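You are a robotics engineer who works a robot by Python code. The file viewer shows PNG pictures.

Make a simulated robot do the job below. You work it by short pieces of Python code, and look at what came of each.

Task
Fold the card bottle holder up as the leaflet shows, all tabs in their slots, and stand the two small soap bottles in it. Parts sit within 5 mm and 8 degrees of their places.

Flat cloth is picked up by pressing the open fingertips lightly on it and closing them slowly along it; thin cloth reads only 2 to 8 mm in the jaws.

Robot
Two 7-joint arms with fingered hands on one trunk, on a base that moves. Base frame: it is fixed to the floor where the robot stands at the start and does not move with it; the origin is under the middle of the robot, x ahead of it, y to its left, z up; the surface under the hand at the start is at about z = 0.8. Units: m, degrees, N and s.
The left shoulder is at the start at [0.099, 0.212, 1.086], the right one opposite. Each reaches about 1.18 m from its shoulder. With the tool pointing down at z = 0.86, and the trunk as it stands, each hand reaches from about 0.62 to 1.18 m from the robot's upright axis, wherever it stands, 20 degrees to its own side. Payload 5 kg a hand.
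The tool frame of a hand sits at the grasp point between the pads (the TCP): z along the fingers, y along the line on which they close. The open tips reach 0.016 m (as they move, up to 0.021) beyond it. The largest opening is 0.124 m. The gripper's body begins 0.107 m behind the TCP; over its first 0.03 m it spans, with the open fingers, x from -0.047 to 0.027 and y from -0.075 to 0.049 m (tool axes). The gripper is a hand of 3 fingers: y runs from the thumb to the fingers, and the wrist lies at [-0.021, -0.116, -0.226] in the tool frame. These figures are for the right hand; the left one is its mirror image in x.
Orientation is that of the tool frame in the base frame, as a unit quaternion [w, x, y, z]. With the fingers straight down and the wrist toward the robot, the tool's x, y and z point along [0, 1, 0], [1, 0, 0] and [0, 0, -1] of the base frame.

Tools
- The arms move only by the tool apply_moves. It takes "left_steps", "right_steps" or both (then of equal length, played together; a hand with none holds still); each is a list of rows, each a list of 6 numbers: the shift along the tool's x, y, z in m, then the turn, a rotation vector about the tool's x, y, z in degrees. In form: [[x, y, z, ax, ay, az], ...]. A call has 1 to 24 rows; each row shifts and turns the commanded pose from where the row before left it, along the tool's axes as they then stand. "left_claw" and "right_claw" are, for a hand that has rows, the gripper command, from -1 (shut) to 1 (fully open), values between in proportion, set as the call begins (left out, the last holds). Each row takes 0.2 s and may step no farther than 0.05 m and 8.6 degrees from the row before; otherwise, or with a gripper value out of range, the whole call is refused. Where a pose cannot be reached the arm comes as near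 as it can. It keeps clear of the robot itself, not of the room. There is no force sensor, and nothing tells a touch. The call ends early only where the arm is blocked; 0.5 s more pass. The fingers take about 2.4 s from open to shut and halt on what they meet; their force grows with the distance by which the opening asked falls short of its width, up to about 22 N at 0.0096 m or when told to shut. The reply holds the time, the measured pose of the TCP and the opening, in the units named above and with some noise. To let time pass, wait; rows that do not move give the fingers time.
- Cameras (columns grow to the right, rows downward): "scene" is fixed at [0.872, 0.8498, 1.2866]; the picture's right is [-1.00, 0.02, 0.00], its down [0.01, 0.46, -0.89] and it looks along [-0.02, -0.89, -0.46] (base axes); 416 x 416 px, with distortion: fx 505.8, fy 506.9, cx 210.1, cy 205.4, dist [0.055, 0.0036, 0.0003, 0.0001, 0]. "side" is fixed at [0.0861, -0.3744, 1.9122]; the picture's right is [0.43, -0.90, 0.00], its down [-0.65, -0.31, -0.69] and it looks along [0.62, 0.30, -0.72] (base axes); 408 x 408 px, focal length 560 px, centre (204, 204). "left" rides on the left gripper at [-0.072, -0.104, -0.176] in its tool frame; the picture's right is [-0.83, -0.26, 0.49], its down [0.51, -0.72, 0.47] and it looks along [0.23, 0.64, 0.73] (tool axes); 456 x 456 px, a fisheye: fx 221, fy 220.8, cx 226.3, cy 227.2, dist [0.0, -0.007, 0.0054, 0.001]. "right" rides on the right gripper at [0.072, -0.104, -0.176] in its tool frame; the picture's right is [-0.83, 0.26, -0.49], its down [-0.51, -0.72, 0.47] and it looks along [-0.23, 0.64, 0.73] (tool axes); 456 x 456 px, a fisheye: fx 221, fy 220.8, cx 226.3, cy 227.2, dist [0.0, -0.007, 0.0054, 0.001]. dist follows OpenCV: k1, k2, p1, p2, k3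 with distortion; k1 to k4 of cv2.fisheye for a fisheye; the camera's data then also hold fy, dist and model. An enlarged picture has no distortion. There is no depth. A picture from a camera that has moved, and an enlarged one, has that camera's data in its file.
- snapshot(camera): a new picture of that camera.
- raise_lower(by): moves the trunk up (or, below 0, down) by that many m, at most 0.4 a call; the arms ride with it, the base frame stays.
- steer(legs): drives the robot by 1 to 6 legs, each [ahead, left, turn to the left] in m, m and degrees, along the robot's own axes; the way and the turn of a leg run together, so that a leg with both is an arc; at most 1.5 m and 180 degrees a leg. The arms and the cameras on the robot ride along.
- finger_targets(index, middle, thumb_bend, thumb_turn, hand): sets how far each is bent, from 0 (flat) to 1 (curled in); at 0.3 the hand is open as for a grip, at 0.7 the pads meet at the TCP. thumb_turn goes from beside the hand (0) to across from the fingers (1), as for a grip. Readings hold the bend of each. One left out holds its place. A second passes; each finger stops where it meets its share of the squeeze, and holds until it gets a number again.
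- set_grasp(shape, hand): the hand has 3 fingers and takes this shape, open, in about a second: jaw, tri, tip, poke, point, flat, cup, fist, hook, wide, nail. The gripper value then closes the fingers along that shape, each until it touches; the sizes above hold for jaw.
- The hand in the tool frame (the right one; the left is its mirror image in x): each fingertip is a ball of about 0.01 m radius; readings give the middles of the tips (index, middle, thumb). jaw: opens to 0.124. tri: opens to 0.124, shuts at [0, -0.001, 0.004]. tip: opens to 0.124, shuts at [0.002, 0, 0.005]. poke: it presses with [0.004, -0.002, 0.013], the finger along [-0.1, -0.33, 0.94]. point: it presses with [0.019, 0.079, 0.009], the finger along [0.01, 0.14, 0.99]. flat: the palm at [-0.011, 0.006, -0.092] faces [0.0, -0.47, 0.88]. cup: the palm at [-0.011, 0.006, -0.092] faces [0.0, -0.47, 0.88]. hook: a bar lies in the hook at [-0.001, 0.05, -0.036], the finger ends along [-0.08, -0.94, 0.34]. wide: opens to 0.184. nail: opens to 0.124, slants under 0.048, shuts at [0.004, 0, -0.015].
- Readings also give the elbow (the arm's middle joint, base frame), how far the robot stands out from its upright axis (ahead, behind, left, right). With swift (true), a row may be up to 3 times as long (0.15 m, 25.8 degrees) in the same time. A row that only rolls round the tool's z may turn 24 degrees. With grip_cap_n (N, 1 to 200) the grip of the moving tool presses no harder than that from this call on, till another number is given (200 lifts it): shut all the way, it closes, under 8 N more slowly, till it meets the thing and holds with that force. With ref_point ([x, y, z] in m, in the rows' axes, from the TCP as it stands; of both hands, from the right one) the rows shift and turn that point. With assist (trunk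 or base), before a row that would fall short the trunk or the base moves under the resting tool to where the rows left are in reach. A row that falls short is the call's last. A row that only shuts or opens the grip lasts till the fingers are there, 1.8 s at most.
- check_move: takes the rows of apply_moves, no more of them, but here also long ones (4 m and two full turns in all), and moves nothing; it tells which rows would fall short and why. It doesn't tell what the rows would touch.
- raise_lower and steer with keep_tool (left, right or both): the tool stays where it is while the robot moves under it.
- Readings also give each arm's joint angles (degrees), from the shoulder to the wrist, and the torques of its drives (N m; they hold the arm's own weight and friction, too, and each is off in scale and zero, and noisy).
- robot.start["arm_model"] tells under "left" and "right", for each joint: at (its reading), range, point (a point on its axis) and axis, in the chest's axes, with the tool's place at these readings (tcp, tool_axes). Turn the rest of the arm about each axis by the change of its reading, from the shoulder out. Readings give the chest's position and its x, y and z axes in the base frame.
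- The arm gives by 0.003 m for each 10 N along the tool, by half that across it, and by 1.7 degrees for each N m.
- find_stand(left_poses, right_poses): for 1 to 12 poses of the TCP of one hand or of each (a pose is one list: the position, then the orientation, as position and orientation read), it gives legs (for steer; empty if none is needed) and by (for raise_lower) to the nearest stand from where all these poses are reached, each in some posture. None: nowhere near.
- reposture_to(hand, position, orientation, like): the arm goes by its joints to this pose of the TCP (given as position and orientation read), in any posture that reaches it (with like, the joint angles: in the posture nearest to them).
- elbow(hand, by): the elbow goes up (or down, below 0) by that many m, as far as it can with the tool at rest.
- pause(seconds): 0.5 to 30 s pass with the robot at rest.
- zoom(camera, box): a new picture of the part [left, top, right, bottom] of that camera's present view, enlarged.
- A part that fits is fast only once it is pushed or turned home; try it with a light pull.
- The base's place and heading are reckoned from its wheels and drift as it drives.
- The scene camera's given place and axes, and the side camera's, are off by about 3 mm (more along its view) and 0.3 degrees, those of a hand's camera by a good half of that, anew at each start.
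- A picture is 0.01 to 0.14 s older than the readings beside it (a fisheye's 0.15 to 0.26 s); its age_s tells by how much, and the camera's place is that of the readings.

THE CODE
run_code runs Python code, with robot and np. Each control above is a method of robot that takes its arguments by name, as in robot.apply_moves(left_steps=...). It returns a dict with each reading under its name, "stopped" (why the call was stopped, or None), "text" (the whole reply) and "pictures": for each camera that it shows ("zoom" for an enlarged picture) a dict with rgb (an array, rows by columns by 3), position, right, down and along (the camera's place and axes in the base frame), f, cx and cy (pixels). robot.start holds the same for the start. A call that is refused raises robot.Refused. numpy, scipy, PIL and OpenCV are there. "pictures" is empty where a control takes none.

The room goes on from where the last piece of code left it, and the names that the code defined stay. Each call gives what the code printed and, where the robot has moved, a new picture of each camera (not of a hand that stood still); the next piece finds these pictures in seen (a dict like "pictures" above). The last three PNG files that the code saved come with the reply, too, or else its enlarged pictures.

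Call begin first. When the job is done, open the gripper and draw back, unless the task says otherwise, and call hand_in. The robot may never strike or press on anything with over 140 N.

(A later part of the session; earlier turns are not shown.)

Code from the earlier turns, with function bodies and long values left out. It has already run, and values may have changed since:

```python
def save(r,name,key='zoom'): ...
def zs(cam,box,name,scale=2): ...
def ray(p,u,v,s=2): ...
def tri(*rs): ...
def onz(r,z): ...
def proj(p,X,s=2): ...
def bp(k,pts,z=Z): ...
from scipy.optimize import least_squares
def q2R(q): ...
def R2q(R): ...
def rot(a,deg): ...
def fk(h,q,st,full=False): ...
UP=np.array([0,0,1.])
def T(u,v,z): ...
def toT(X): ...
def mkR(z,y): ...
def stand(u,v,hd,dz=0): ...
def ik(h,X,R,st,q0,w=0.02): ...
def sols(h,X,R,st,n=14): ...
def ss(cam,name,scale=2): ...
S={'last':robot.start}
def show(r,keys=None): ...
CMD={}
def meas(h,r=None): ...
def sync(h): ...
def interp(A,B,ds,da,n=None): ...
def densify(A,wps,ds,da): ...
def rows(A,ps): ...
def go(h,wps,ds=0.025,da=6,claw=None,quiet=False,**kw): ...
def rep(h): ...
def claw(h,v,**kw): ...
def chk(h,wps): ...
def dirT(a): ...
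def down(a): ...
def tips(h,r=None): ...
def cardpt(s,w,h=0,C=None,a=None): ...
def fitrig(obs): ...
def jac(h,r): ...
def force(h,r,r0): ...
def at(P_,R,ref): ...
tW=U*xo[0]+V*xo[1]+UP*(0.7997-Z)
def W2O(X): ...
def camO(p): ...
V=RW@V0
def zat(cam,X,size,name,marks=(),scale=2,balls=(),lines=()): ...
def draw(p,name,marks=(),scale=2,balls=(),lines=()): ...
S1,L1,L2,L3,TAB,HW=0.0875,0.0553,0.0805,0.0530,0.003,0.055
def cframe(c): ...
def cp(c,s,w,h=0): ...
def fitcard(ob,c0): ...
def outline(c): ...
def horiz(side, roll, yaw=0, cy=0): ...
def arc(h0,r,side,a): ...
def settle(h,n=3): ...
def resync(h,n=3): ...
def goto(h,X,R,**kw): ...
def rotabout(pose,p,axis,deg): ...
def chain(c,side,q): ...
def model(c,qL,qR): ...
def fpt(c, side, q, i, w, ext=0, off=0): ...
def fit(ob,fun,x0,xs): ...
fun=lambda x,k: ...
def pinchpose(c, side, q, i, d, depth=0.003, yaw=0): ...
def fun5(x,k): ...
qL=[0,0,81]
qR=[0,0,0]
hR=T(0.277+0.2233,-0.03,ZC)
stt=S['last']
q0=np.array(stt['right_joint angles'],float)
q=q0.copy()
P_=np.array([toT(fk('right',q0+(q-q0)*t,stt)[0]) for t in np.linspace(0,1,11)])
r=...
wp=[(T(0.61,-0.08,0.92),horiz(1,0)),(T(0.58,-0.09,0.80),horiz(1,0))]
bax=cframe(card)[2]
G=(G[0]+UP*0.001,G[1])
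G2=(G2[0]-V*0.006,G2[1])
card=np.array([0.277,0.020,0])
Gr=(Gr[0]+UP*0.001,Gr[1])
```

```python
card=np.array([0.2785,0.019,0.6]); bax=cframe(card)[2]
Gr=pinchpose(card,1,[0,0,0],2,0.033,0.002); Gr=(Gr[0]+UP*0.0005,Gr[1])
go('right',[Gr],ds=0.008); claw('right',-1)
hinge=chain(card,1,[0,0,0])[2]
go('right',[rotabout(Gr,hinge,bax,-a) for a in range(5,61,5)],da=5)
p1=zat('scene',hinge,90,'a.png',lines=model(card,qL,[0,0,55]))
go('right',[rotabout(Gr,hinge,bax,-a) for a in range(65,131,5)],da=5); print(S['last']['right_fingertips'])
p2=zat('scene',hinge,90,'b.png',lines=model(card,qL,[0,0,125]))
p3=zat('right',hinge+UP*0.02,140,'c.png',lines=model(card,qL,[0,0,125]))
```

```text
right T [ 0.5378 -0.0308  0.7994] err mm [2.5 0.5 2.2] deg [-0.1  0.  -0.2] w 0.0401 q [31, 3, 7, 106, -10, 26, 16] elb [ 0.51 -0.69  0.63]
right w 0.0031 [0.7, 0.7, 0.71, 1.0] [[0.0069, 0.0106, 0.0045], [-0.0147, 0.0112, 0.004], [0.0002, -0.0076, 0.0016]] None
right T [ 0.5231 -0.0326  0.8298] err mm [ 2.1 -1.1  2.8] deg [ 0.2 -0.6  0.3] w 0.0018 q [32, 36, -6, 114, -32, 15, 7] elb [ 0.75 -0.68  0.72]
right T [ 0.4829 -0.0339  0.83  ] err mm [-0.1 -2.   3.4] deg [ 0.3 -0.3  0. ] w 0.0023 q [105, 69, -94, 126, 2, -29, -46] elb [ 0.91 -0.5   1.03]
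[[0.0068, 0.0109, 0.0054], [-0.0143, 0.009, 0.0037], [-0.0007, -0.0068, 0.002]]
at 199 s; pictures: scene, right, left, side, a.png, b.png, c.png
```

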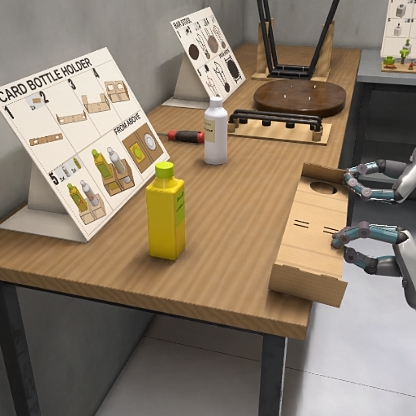

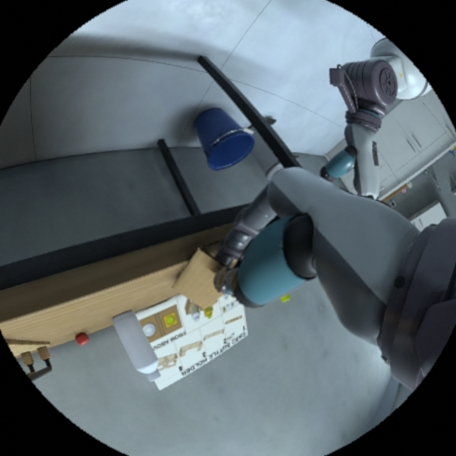

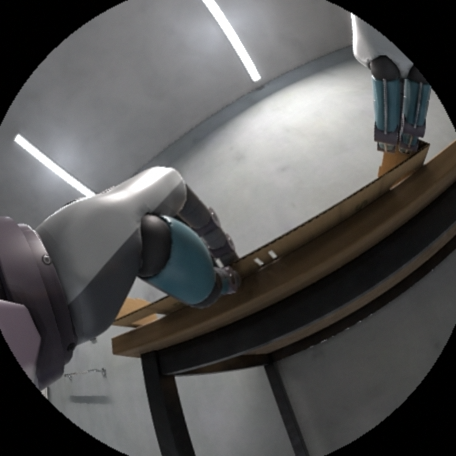

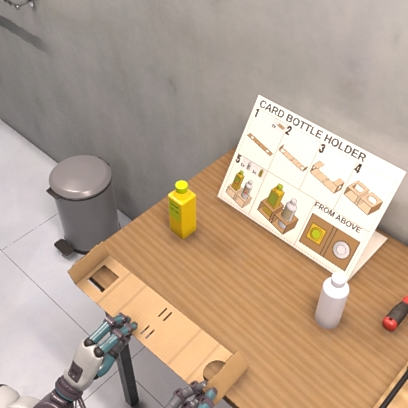

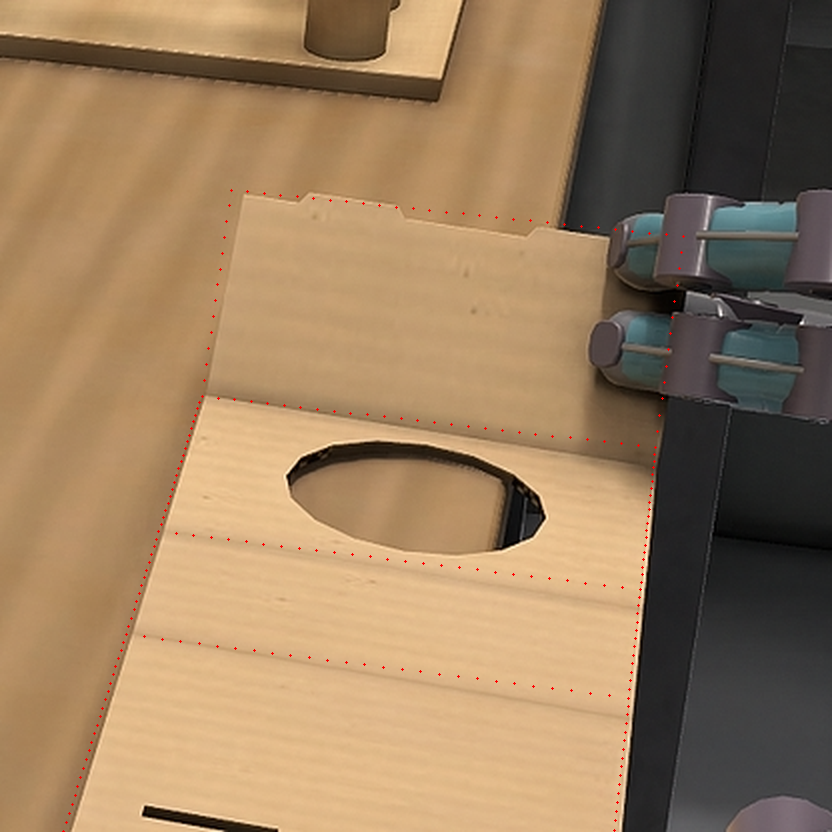

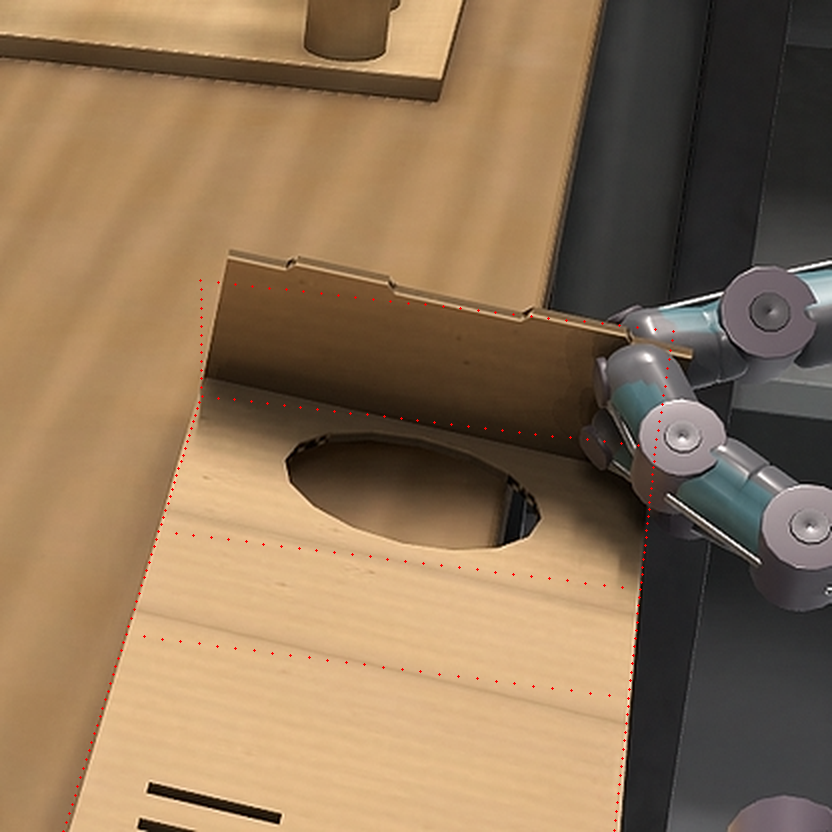

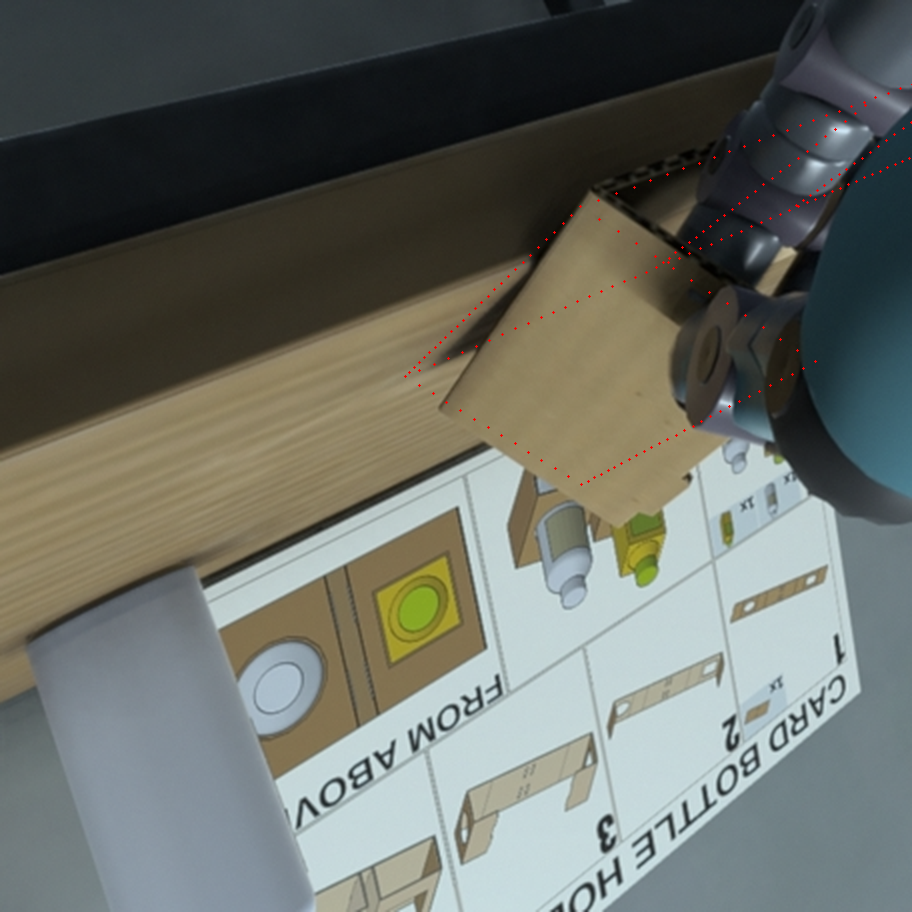

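```python
go('right',[rotabout(Gr,hinge,bax,-133)],da=5)
go('right',[rotabout(Gr,hinge,bax,-a) for a in range(128,87,-5)],da=5)
claw('right',-0.45)
X,R=CMD['right']; go('right',[(X-V*0.045,R)],ds=0.01)
p1=zat('scene',T(0.2,0.0,0.8),220,'a.png',lines=model(card,qL,[0,0,85]))
p2=zat('side',hinge,90,'b.png',lines=model(card,qL,[0,0,85]))
p3=zat('right',hinge+UP*0.02,140,'c.png',lines=model(card,qL,[0,0,85]))
```

```text
right T [ 0.4815 -0.0341  0.8283] err mm [-0.2 -2.3  2.8] deg [ 0.1 -0.2  0.3] w 0.0023 q [107, 68, -96, 127, 4, -31, -50] elb [ 0.91 -0.5   1.04]
right T [ 0.5057 -0.0325  0.8334] err mm [-0.3 -0.9  0.8] deg [0.1 0.2 0.1] w 0.0013 q [46, 60, -30, 120, -40, -2, 8] elb [ 0.88 -0.62  0.86]
right w 0.0319 [0.58, 0.59, 0.6, 1.0] [[0.009, 0.0269, 0.0049], [-0.0154, 0.0273, 0.0051], [0.0003, -0.0276, 0.0044]] None
right T [ 0.5074 -0.078   0.8335] err mm [ 1.4 -1.4  0.9] deg [0.3 0.3 0.2] w 0.0321 q [36, 61, -23, 125, -40, -3, 7] elb [ 0.89 -0.66  0.87]
at 205 s; pictures: scene, right, left, side, a.png, b.png, c.png
```

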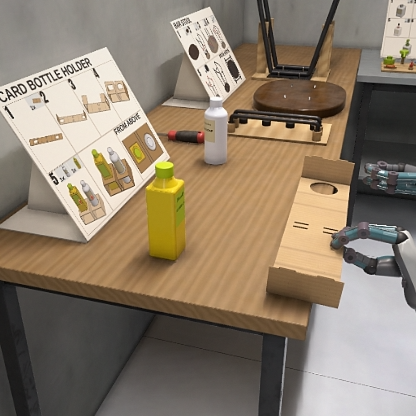

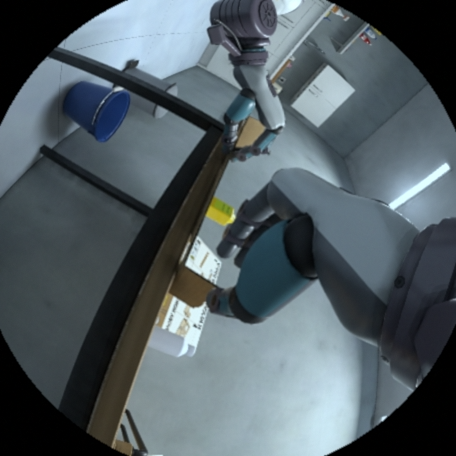

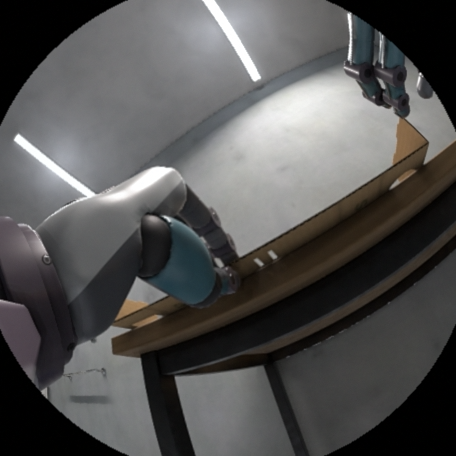

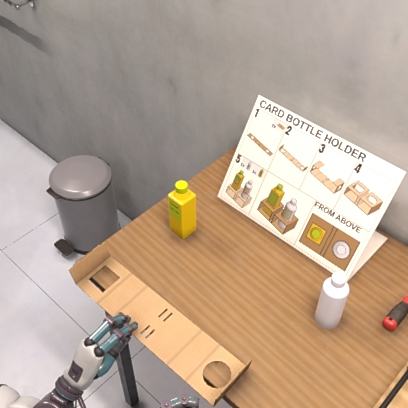

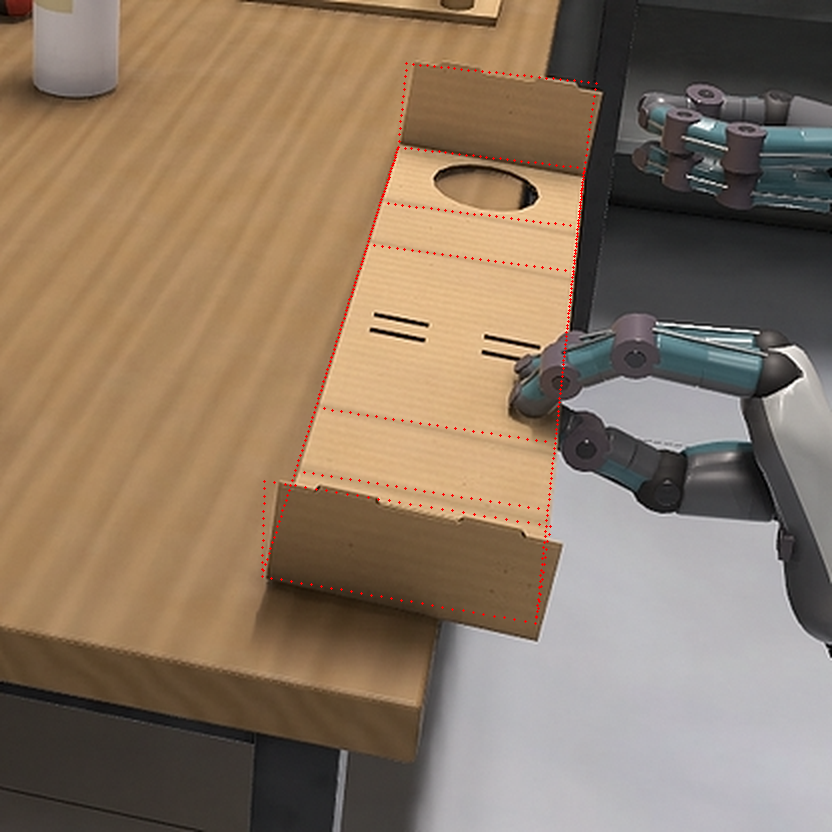

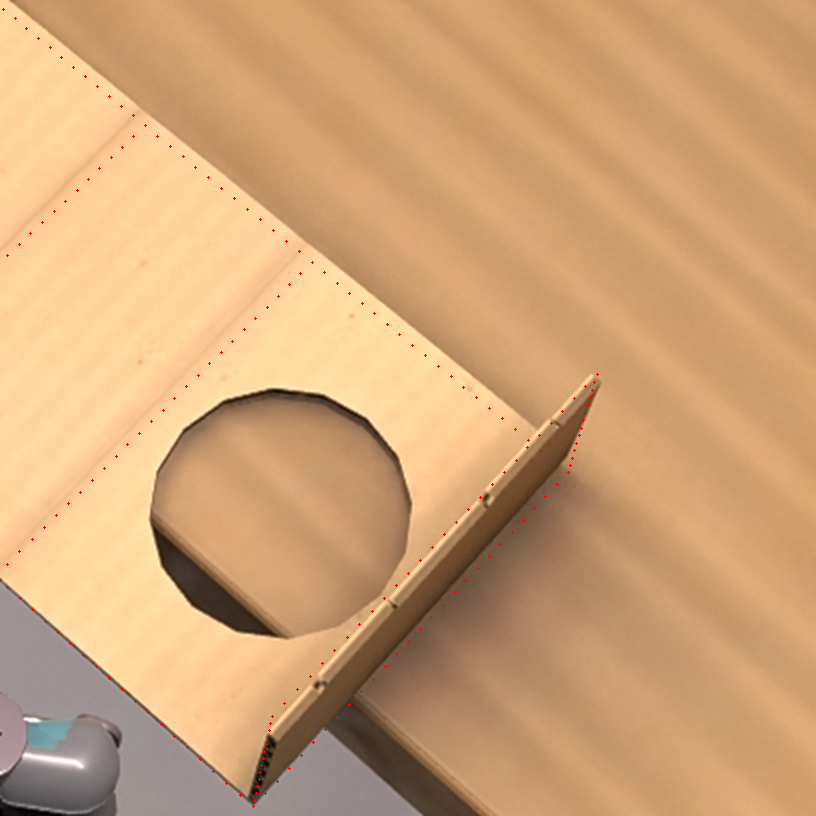

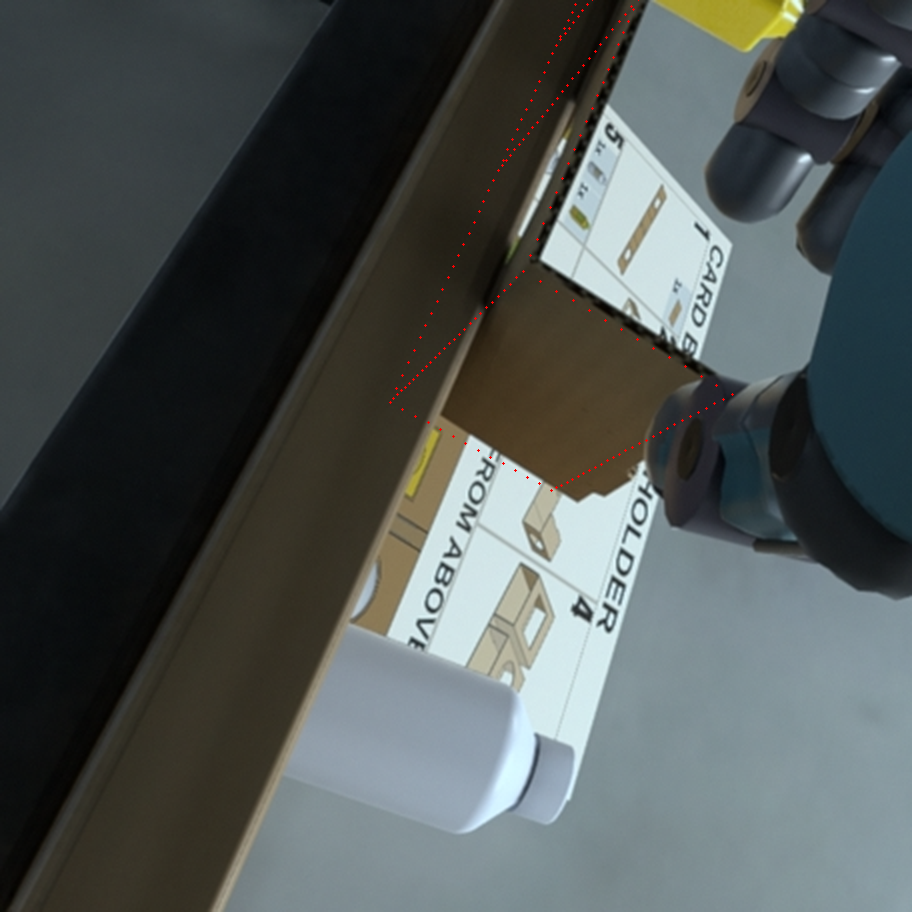

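```python
qR=[0,0,84]; ZC=0.8012; ZTb=ZC-0.003
X,R=CMD['left']; go('left',[(X+UP*0.002,R)])
card=np.array([0.277,0.0195,0.7]); bax=cframe(card)[2]
Gr=pinchpose(card,1,qR,1,0.040,0.005)
go('right',[(T(0.49,-0.08,0.81),horiz(1,45))],claw=-0.4); goto('right',Gr[0]-bax*0.04,Gr[1])
p1=zat('scene',T(0.2,0.0,0.8),220,'a.png',lines=model(card,qL,qR))
go('right',[Gr],ds=0.008)
p2=zat('side',Gr[0],90,'b.png',lines=model(card,qL,qR))
p3=zat('right',Gr[0],140,'c.png',lines=model(card,qL,qR))
```

```text
left T [ 0.2369 -0.0299  0.7992] err mm [-0.1  0.1 -0.5] deg [0.  0.  0.1] w 0.0029 q [46, 21, -44, 104, -110, -52, 114] elb [-0.09 -0.57  0.67]
right T [ 0.4922 -0.0805  0.8106] err mm [ 2.2 -0.5  0.6] deg [ 0.2 -0.2  0.2] w 0.0353 q [25, 22, -1, 117, -33, 20, 10] elb [ 0.65 -0.74  0.66]
right T [ 0.4595 -0.0667  0.7981] err mm [-1.4  1.6 -0.1] deg [-0.3  0.1  0.1] w 0.0353 q [27, 13, -10, 110, 32, 30, -25] elb [ 0.58 -0.72  0.64]
right T [ 0.4605 -0.0254  0.7996] err mm [0.1 2.8 1.4] deg [-0.3  0.3  0.1] w 0.0353 q [32, 12, -10, 106, 32, 29, -25] elb [ 0.58 -0.68  0.64]
at 214 s; pictures: scene, right, left, side, a.png, b.png, c.png
```

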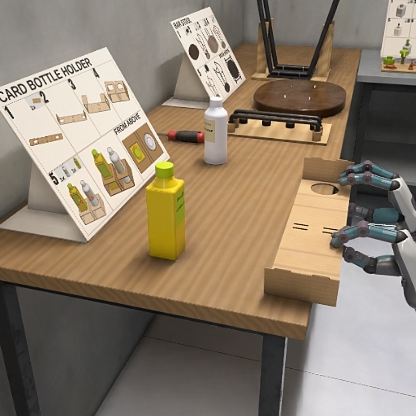

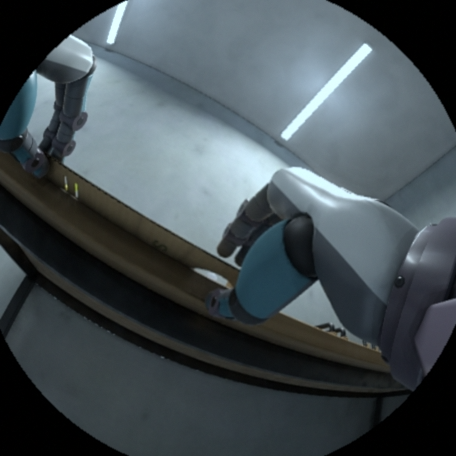

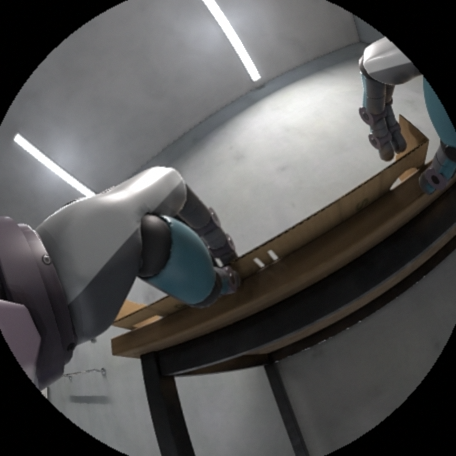

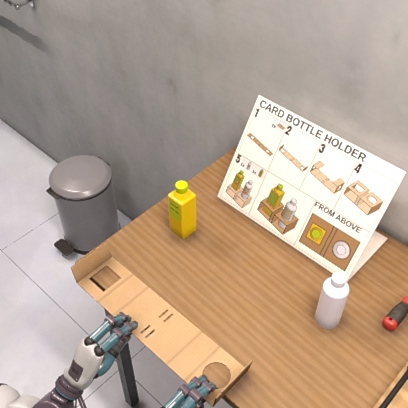

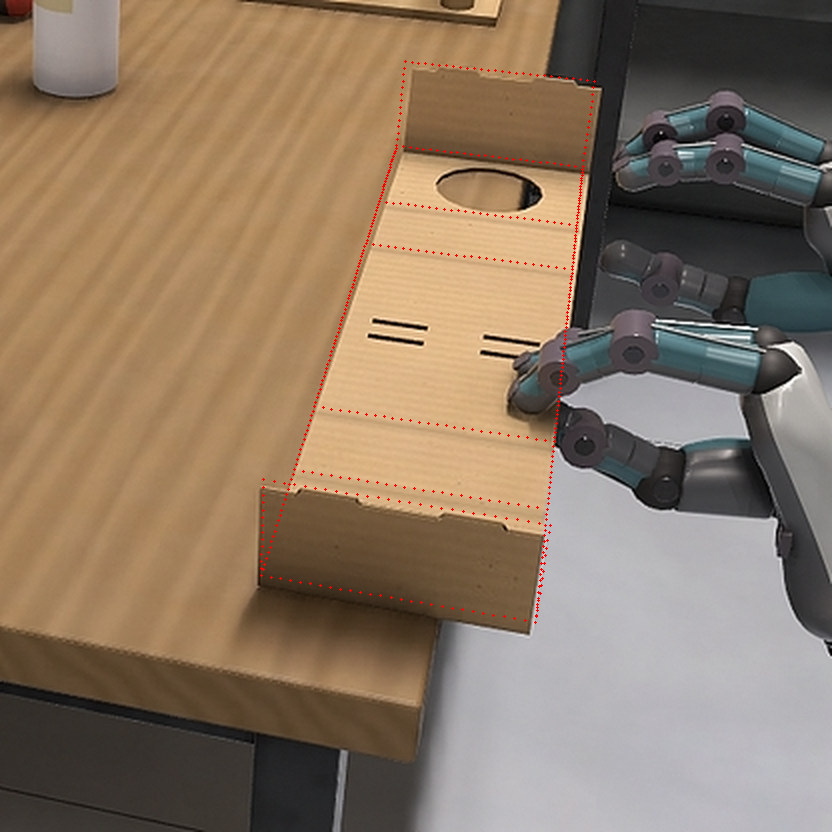

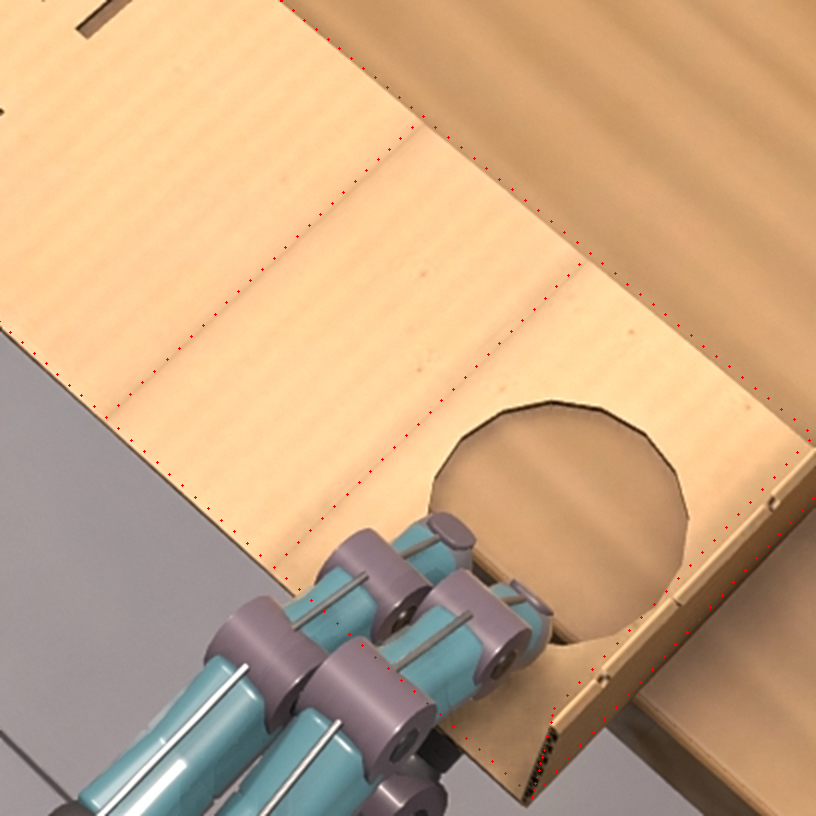

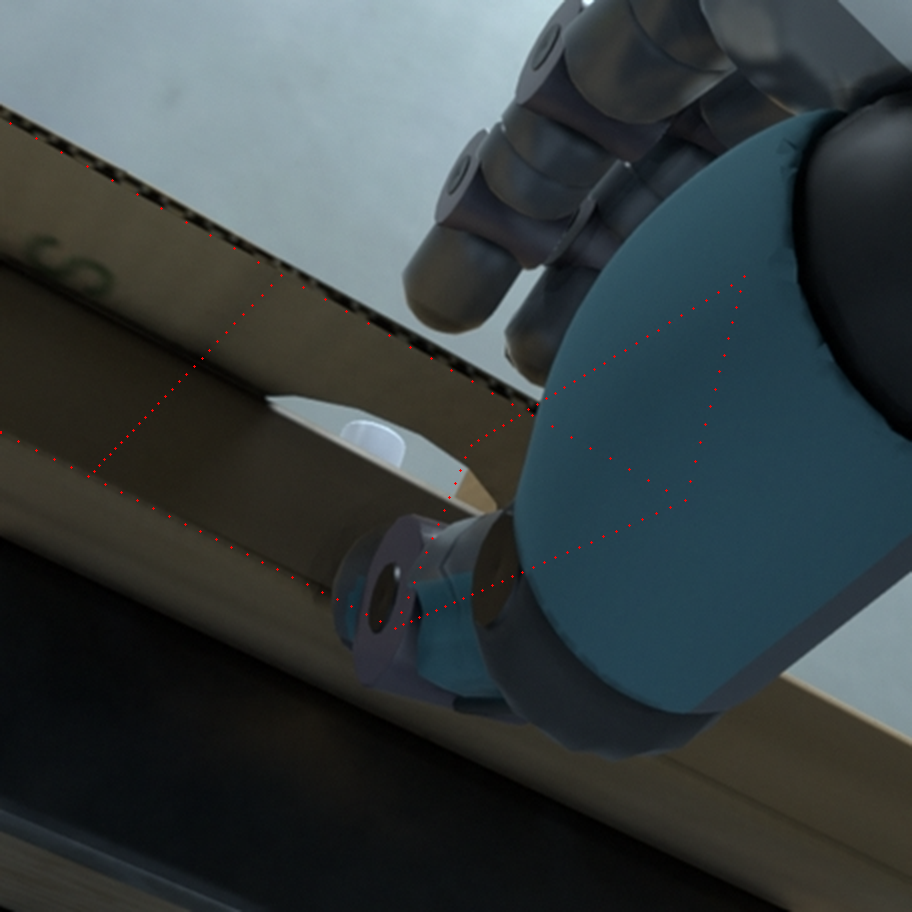

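```python
ZC=0.8025; ZTb=ZC-0.003; tW=tW+UP*0.0028
card=np.array([0.277,0.019,0.0]); bax=cframe(card)[2]
resync('right',2)
Gr=pinchpose(card,1,qR,1,0.040,0.005)
go('right',[Gr],ds=0.008); claw('right',-1)
hinge=chain(card,1,[0,0,0])[1]
go('right',[rotabout(Gr,hinge,bax,-a) for a in range(5,51,5)],da=5)
p1=zat('scene',hinge,110,'a.png',lines=model(card,qL,[0,47,84]))
go('right',[rotabout(Gr,hinge,bax,-a) for a in range(55,101,5)],da=5); print(S['last']['right_fingertips'])
p2=zat('side',hinge,110,'b.png',lines=model(card,qL,[0,95,84]))
p3=zat('right',hinge+UP*0.03,160,'c.png',lines=model(card,qL,[0,95,84]))
```

```text
right T [ 0.4597 -0.0309  0.8002] err mm [-0.1  0.1  0.7] deg [-0.2 -0.1  0.1] w 0.0353 q [32, 12, -10, 106, 33, 29, -27] elb [ 0.57 -0.69  0.64]
right w 0.0003 [0.7, 0.7, 0.7, 1.0] [[0.0088, 0.0084, 0.0051], [-0.0152, 0.0102, 0.005], [0.0007, -0.0086, 0.0029]] None
right T [ 0.4484 -0.0304  0.8301] err mm [ 0.6  0.6 -1.1] deg [-0.  -0.3  0.1] w 0.0003 q [36, 33, -16, 115, 16, 10, -38] elb [ 0.73 -0.66  0.7 ]
right T [ 0.4155 -0.0299  0.8422] err mm [-0.3  1.1 -0.2] deg [ 0.1 -0.1 -0.1] w 0.0003 q [57, 53, -40, 125, 10, -21, -53] elb [ 0.85 -0.55  0.83]
[[0.0061, 0.0085, 0.0048], [-0.0143, 0.0075, 0.0048], [-0.0007, -0.0092, 0.0025]]
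at 222 s; pictures: scene, right, side, a.png, b.png, c.png
```

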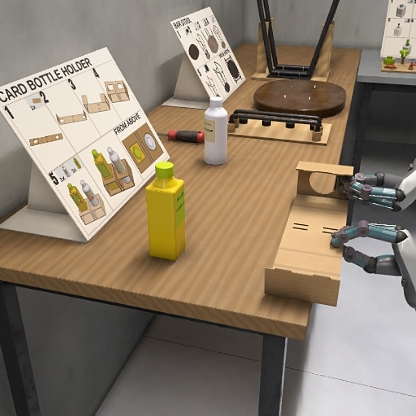

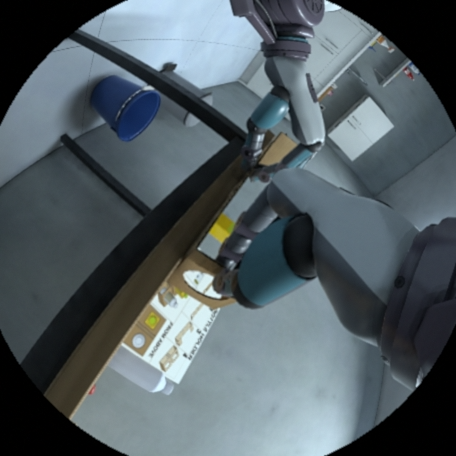

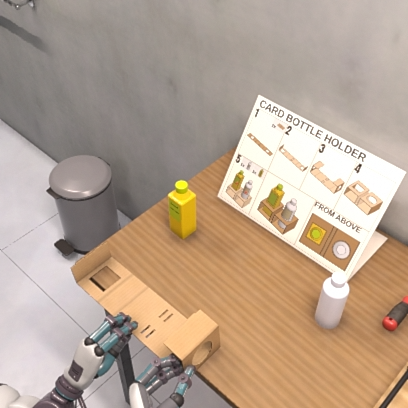

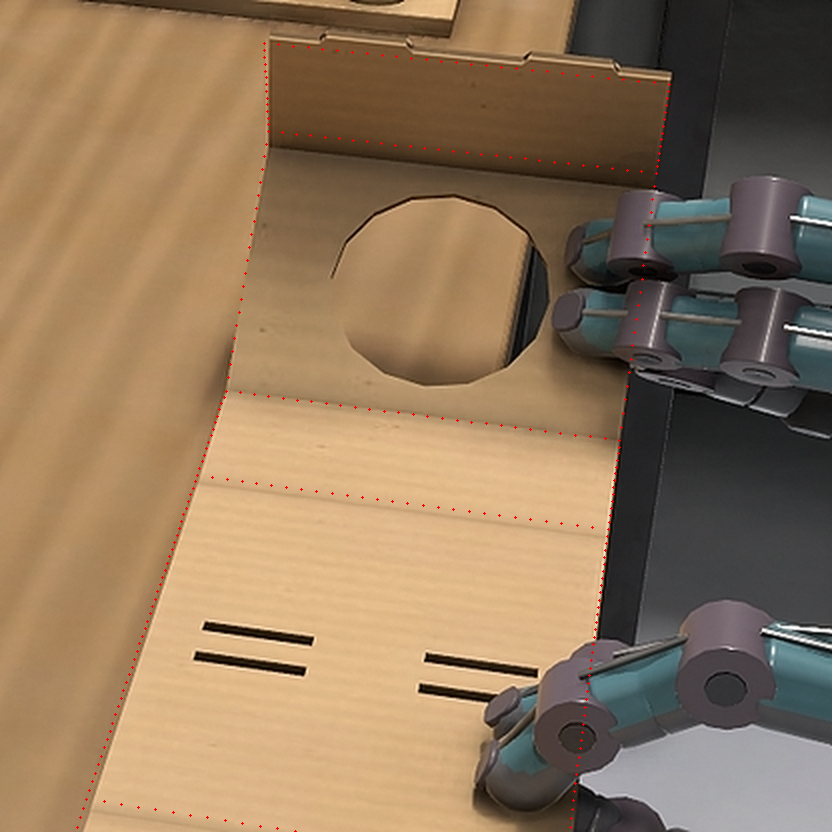

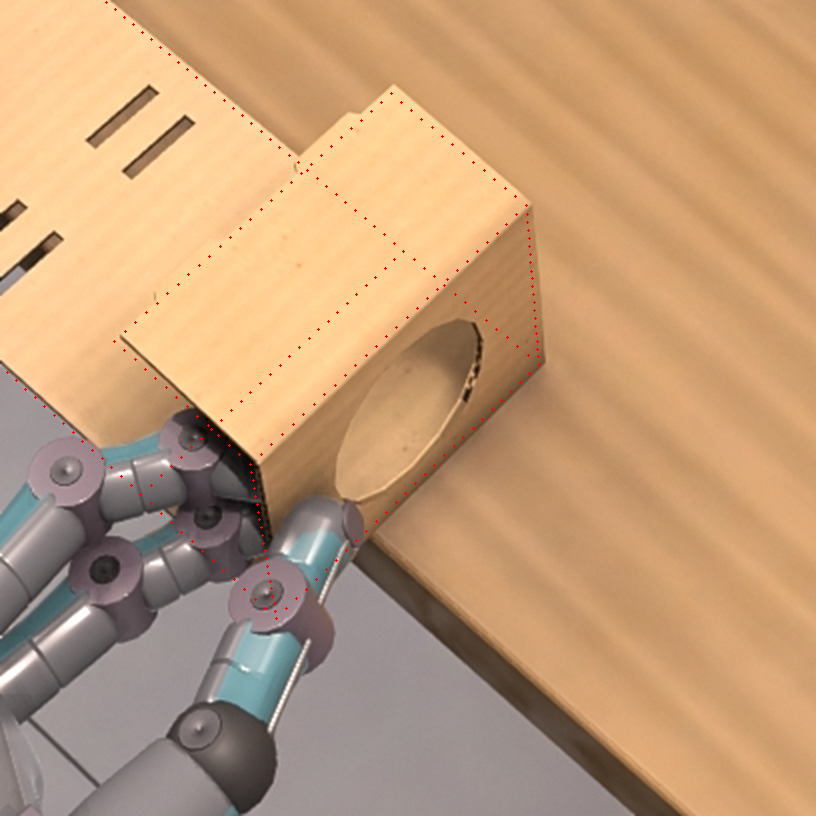

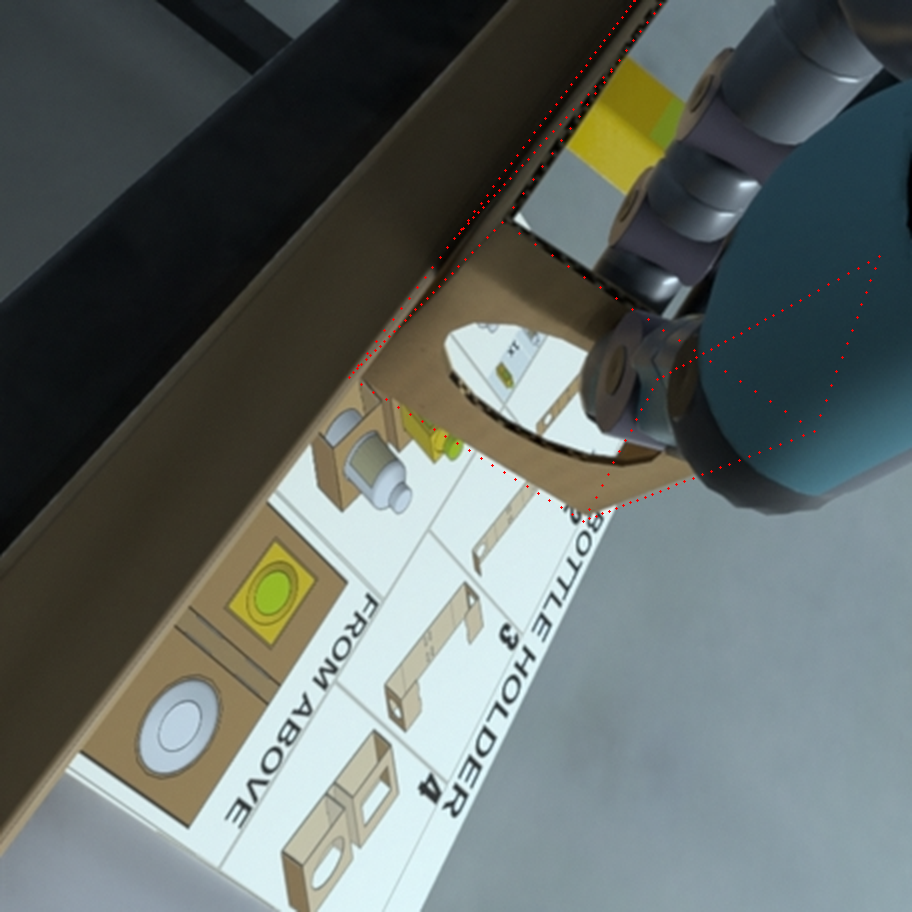

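```python
go('right',[rotabout(Gr,hinge,bax,-a) for a in range(95,59,-5)],da=5)
claw('right',-0.45)
X,R=CMD['right']; go('right',[(X-V*0.045,R)],ds=0.01)
claw('left',-0.45)
X,R=CMD['left']; go('left',[(X-V*0.042,R)],ds=0.008)
qR=[0,56,84]
Gl=pinchpose(card,-1,qL,1,0.040,0.005)
goto('left',Gl[0]-bax*0.04,Gl[1])
p1=zat('scene',T(0.2,0.0,0.8),220,'a.png',lines=model(card,qL,qR))
p2=zat('side',T(0.36,0.02,0.82),130,'b.png',lines=model(card,qL,qR))
p3=zat('right',hinge+UP*0.03,160,'c.png',lines=model(card,qL,qR))
```

```text
right T [ 0.4422 -0.031   0.8355] err mm [-0.2 -0.  -0.1] deg [-0.1  0.2 -0.1] w 0.0003 q [38, 38, -19, 117, 13, 5, -40] elb [ 0.76 -0.64  0.72]
right w 0.0344 [0.59, 0.6, 0.59, 1.0] [[0.0083, 0.0262, 0.0057], [-0.0159, 0.0261, 0.0043], [-0.0001, -0.0279, 0.0033]] None
right T [ 0.4413 -0.0757  0.8353] err mm [-1.1  0.3 -0.3] deg [-0.  -0.1 -0.2] w 0.0347 q [31, 38, -16, 123, 12, 4, -41] elb [ 0.76 -0.69  0.72]
left w 0.0326 [0.59, 0.59, 0.6, 1.0] [[-0.0093, 0.0271, 0.0049], [0.0161, 0.0267, 0.0061], [0.0, -0.0263, 0.0044]] None
left T [ 0.2366 -0.0719  0.8008] err mm [-0.4  0.1  1.1] deg [0.1 0.2 0.2] w 0.0324 q [43, 23, -45, 108, -110, -53, 112] elb [-0.11 -0.6   0.67]
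left T [ 0.0958 -0.0721  0.798 ] err mm [ 1.6 -1.1 -1.5] deg [-0.1  0.  -0.2] w 0.0324 q [39, 36, -38, 111, -108, -54, 123] elb [-0.21 -0.63  0.71]
at 234 s; pictures: scene, right, left, side, a.png, b.png, c.png
```

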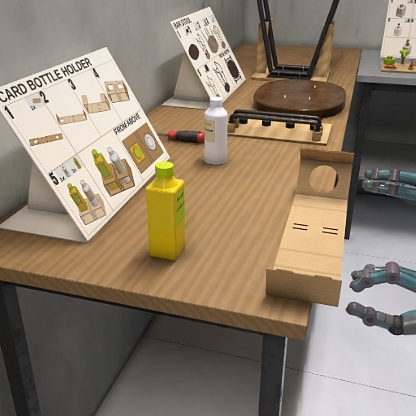

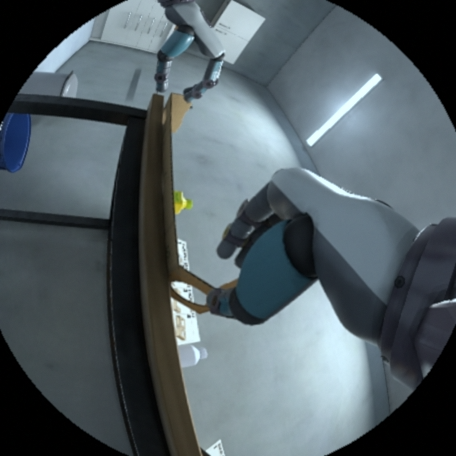

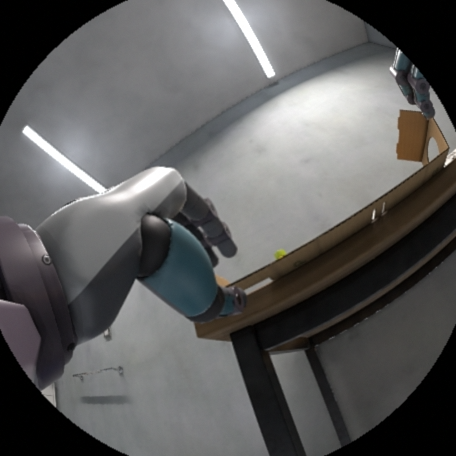

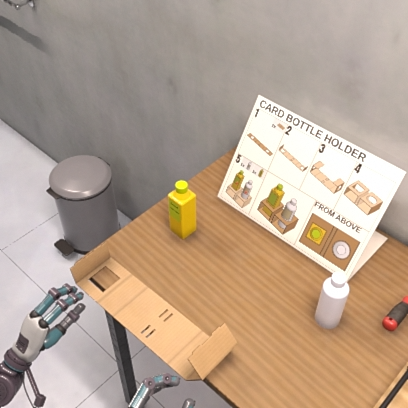

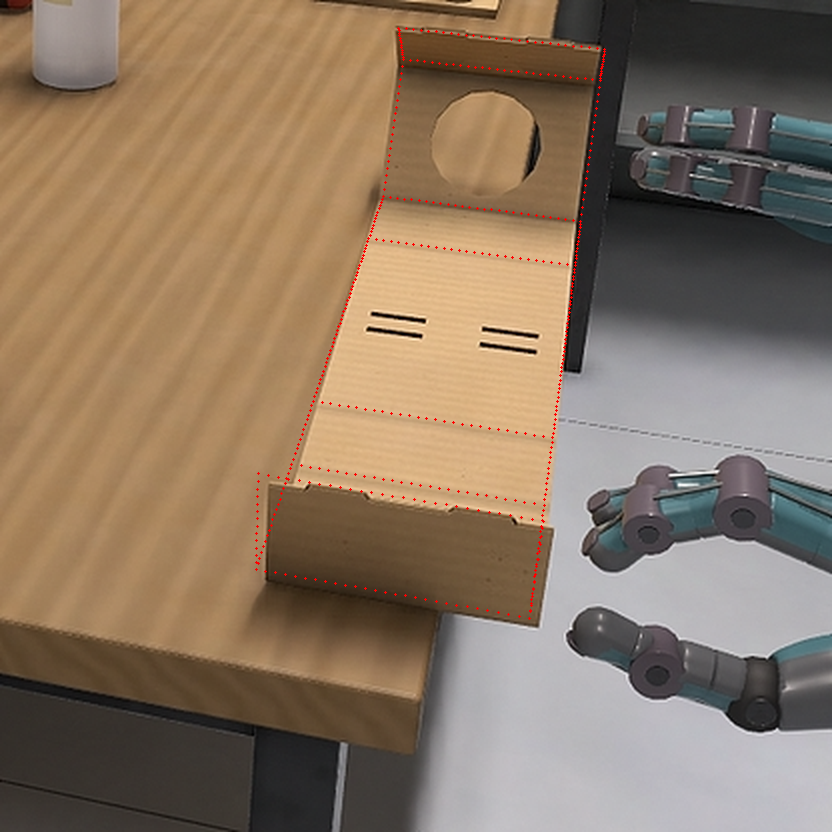

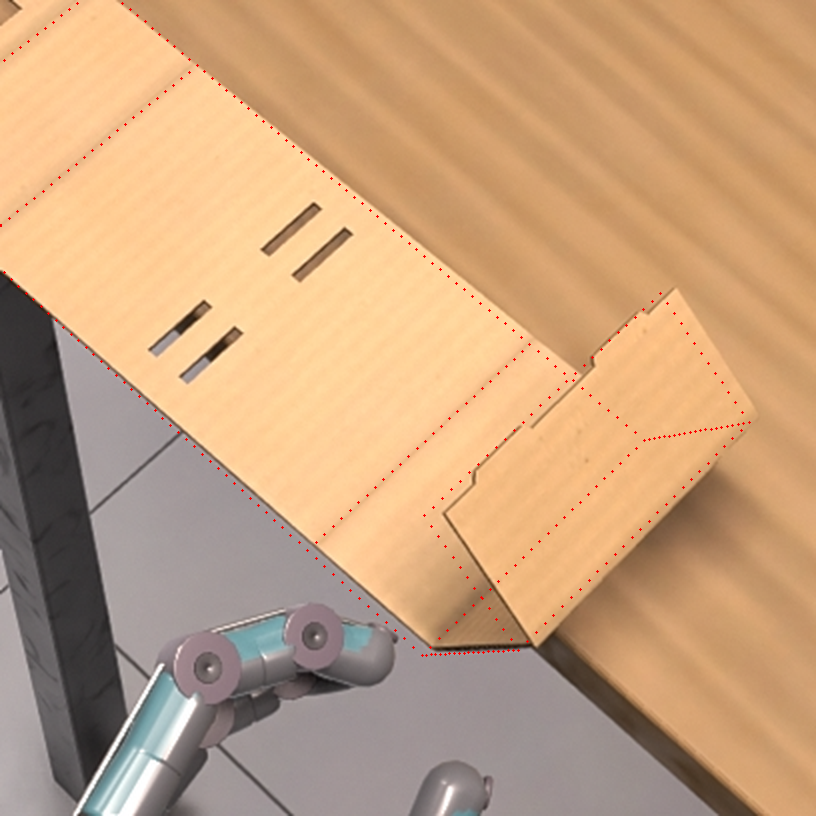

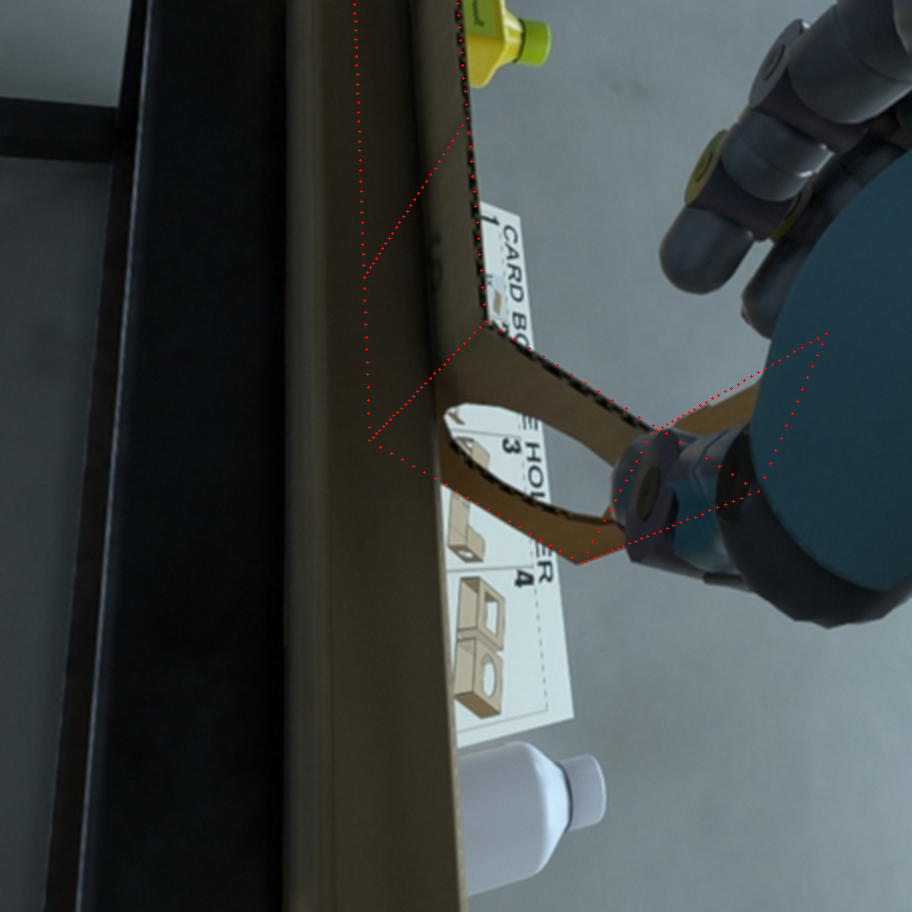

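```python
card=np.array([0.277,0.0195,0.7]); bax=cframe(card)[2]; qR=[0,54,84]
S1,L1,L2,L3,TAB=0.0878,0.0553,0.0802,0.0530,0.003
def chain(c,side,q):
    o,a,b=cframe(c); p=o-UP*0.0015+a*side*S1; pts=[p]; ang=0
    for L_,qi in zip((L1,L2,L3),q):
        ang+=qi; p=p+(a*side*np.cos(np.radians(ang))+UP*np.sin(np.radians(ang)))*L_; pts.append(p)
    return pts
def pinchpose(c,side,q,i,d,depth=0.005,yaw=0,lag=0):
    o,a,b=cframe(c); pts=chain(c,side,q); ang=sum(q[:i+1]); an=np.radians(ang)
    dd=a*side*np.cos(an)+UP*np.sin(an); n=a*side*np.sin(an)-UP*np.cos(an)
    return (pts[i]+dd*d+b*(-HW+depth)+n*0.0015, horiz(side,ang+lag,yaw,c[2]))
def tipsh(q):  # tab tip: distance from card middle (mm), height over base top (mm)
    c=[0,0,0]; X=toT(fpt(c,1,q,3,0,TAB)); return np.array([X[0],X[2]-ZC])*1000
def solveq(s,h,q3):
    r=least_squares(lambda x: tipsh([x[0],x[1],q3])-np.array([s,h]),[80,97]); return [r.x[0],r.x[1],q3]
for h in (20,10,5,0,-2.3): print(h,np.round(solveq(8,h,81),1))
Gh=(cp(card,0.048,-HW+0.006,-0.0033),horiz(1,0,0,card[2]))
go('right',[(T(0.40,-0.08,0.81),horiz(1,25))]); goto('right',Gh[0]-bax*0.04,Gh[1])
qs=[[0,a,81] for a in (0,30,60,96)]+[[a,96,81] for a in (20,40,60,75)]+[solveq(8,0,81),[90,90,90]]
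chk('left',[pinchpose(card,-1,q,1,0.040,lag=4) for q in qs])
go('right',[Gh],ds=0.008); claw('right',-1)
p1=zat('scene',T(0.2,0.0,0.8),220,'a.png',lines=model(card,qL,qR))
```

```text
20 [68.1 96.6 81. ]
10 [72.7 98.7 81. ]
5 [75.6 99.3 81. ]
0 [78.8 99.5 81. ]
-2.3 [80.5 99.5 81. ]
right T [ 0.398  -0.0797  0.811 ] err mm [-2.   0.3  1. ] deg [-0.1 -0.4 -0. ] w 0.0347 q [27, 16, -14, 116, 18, 20, -36] elb [ 0.6  -0.72  0.65]
right T [ 0.3263 -0.0699  0.7988] err mm [ 0.2 -1.  -0.4] deg [-0.2  0.1 -0.1] w 0.0347 q [28, 1, -17, 108, 25, 29, -33] elb [ 0.48 -0.72  0.63]
every row is in reach
left fingertips at the last pose, as now bent (base frame): [[0.629, 0.076, 0.83], [0.621, 0.052, 0.829], [0.624, 0.065, 0.884]]
right T [ 0.3273 -0.0285  0.7995] err mm [1.7 0.4 0.3] deg [ 0.1  0.4 -0.1] w 0.0347 q [33, 0, -16, 104, 25, 28, -32] elb [ 0.47 -0.68  0.63]
right w 0.0013 [0.7, 0.71, 0.68, 1.0] [[0.0061, 0.0061, 0.0051], [-0.0153, 0.0071, 0.0025], [-0.0009, -0.0105, 0.0029]] None
at 243 s; pictures: scene, right, left, side, a.png
```

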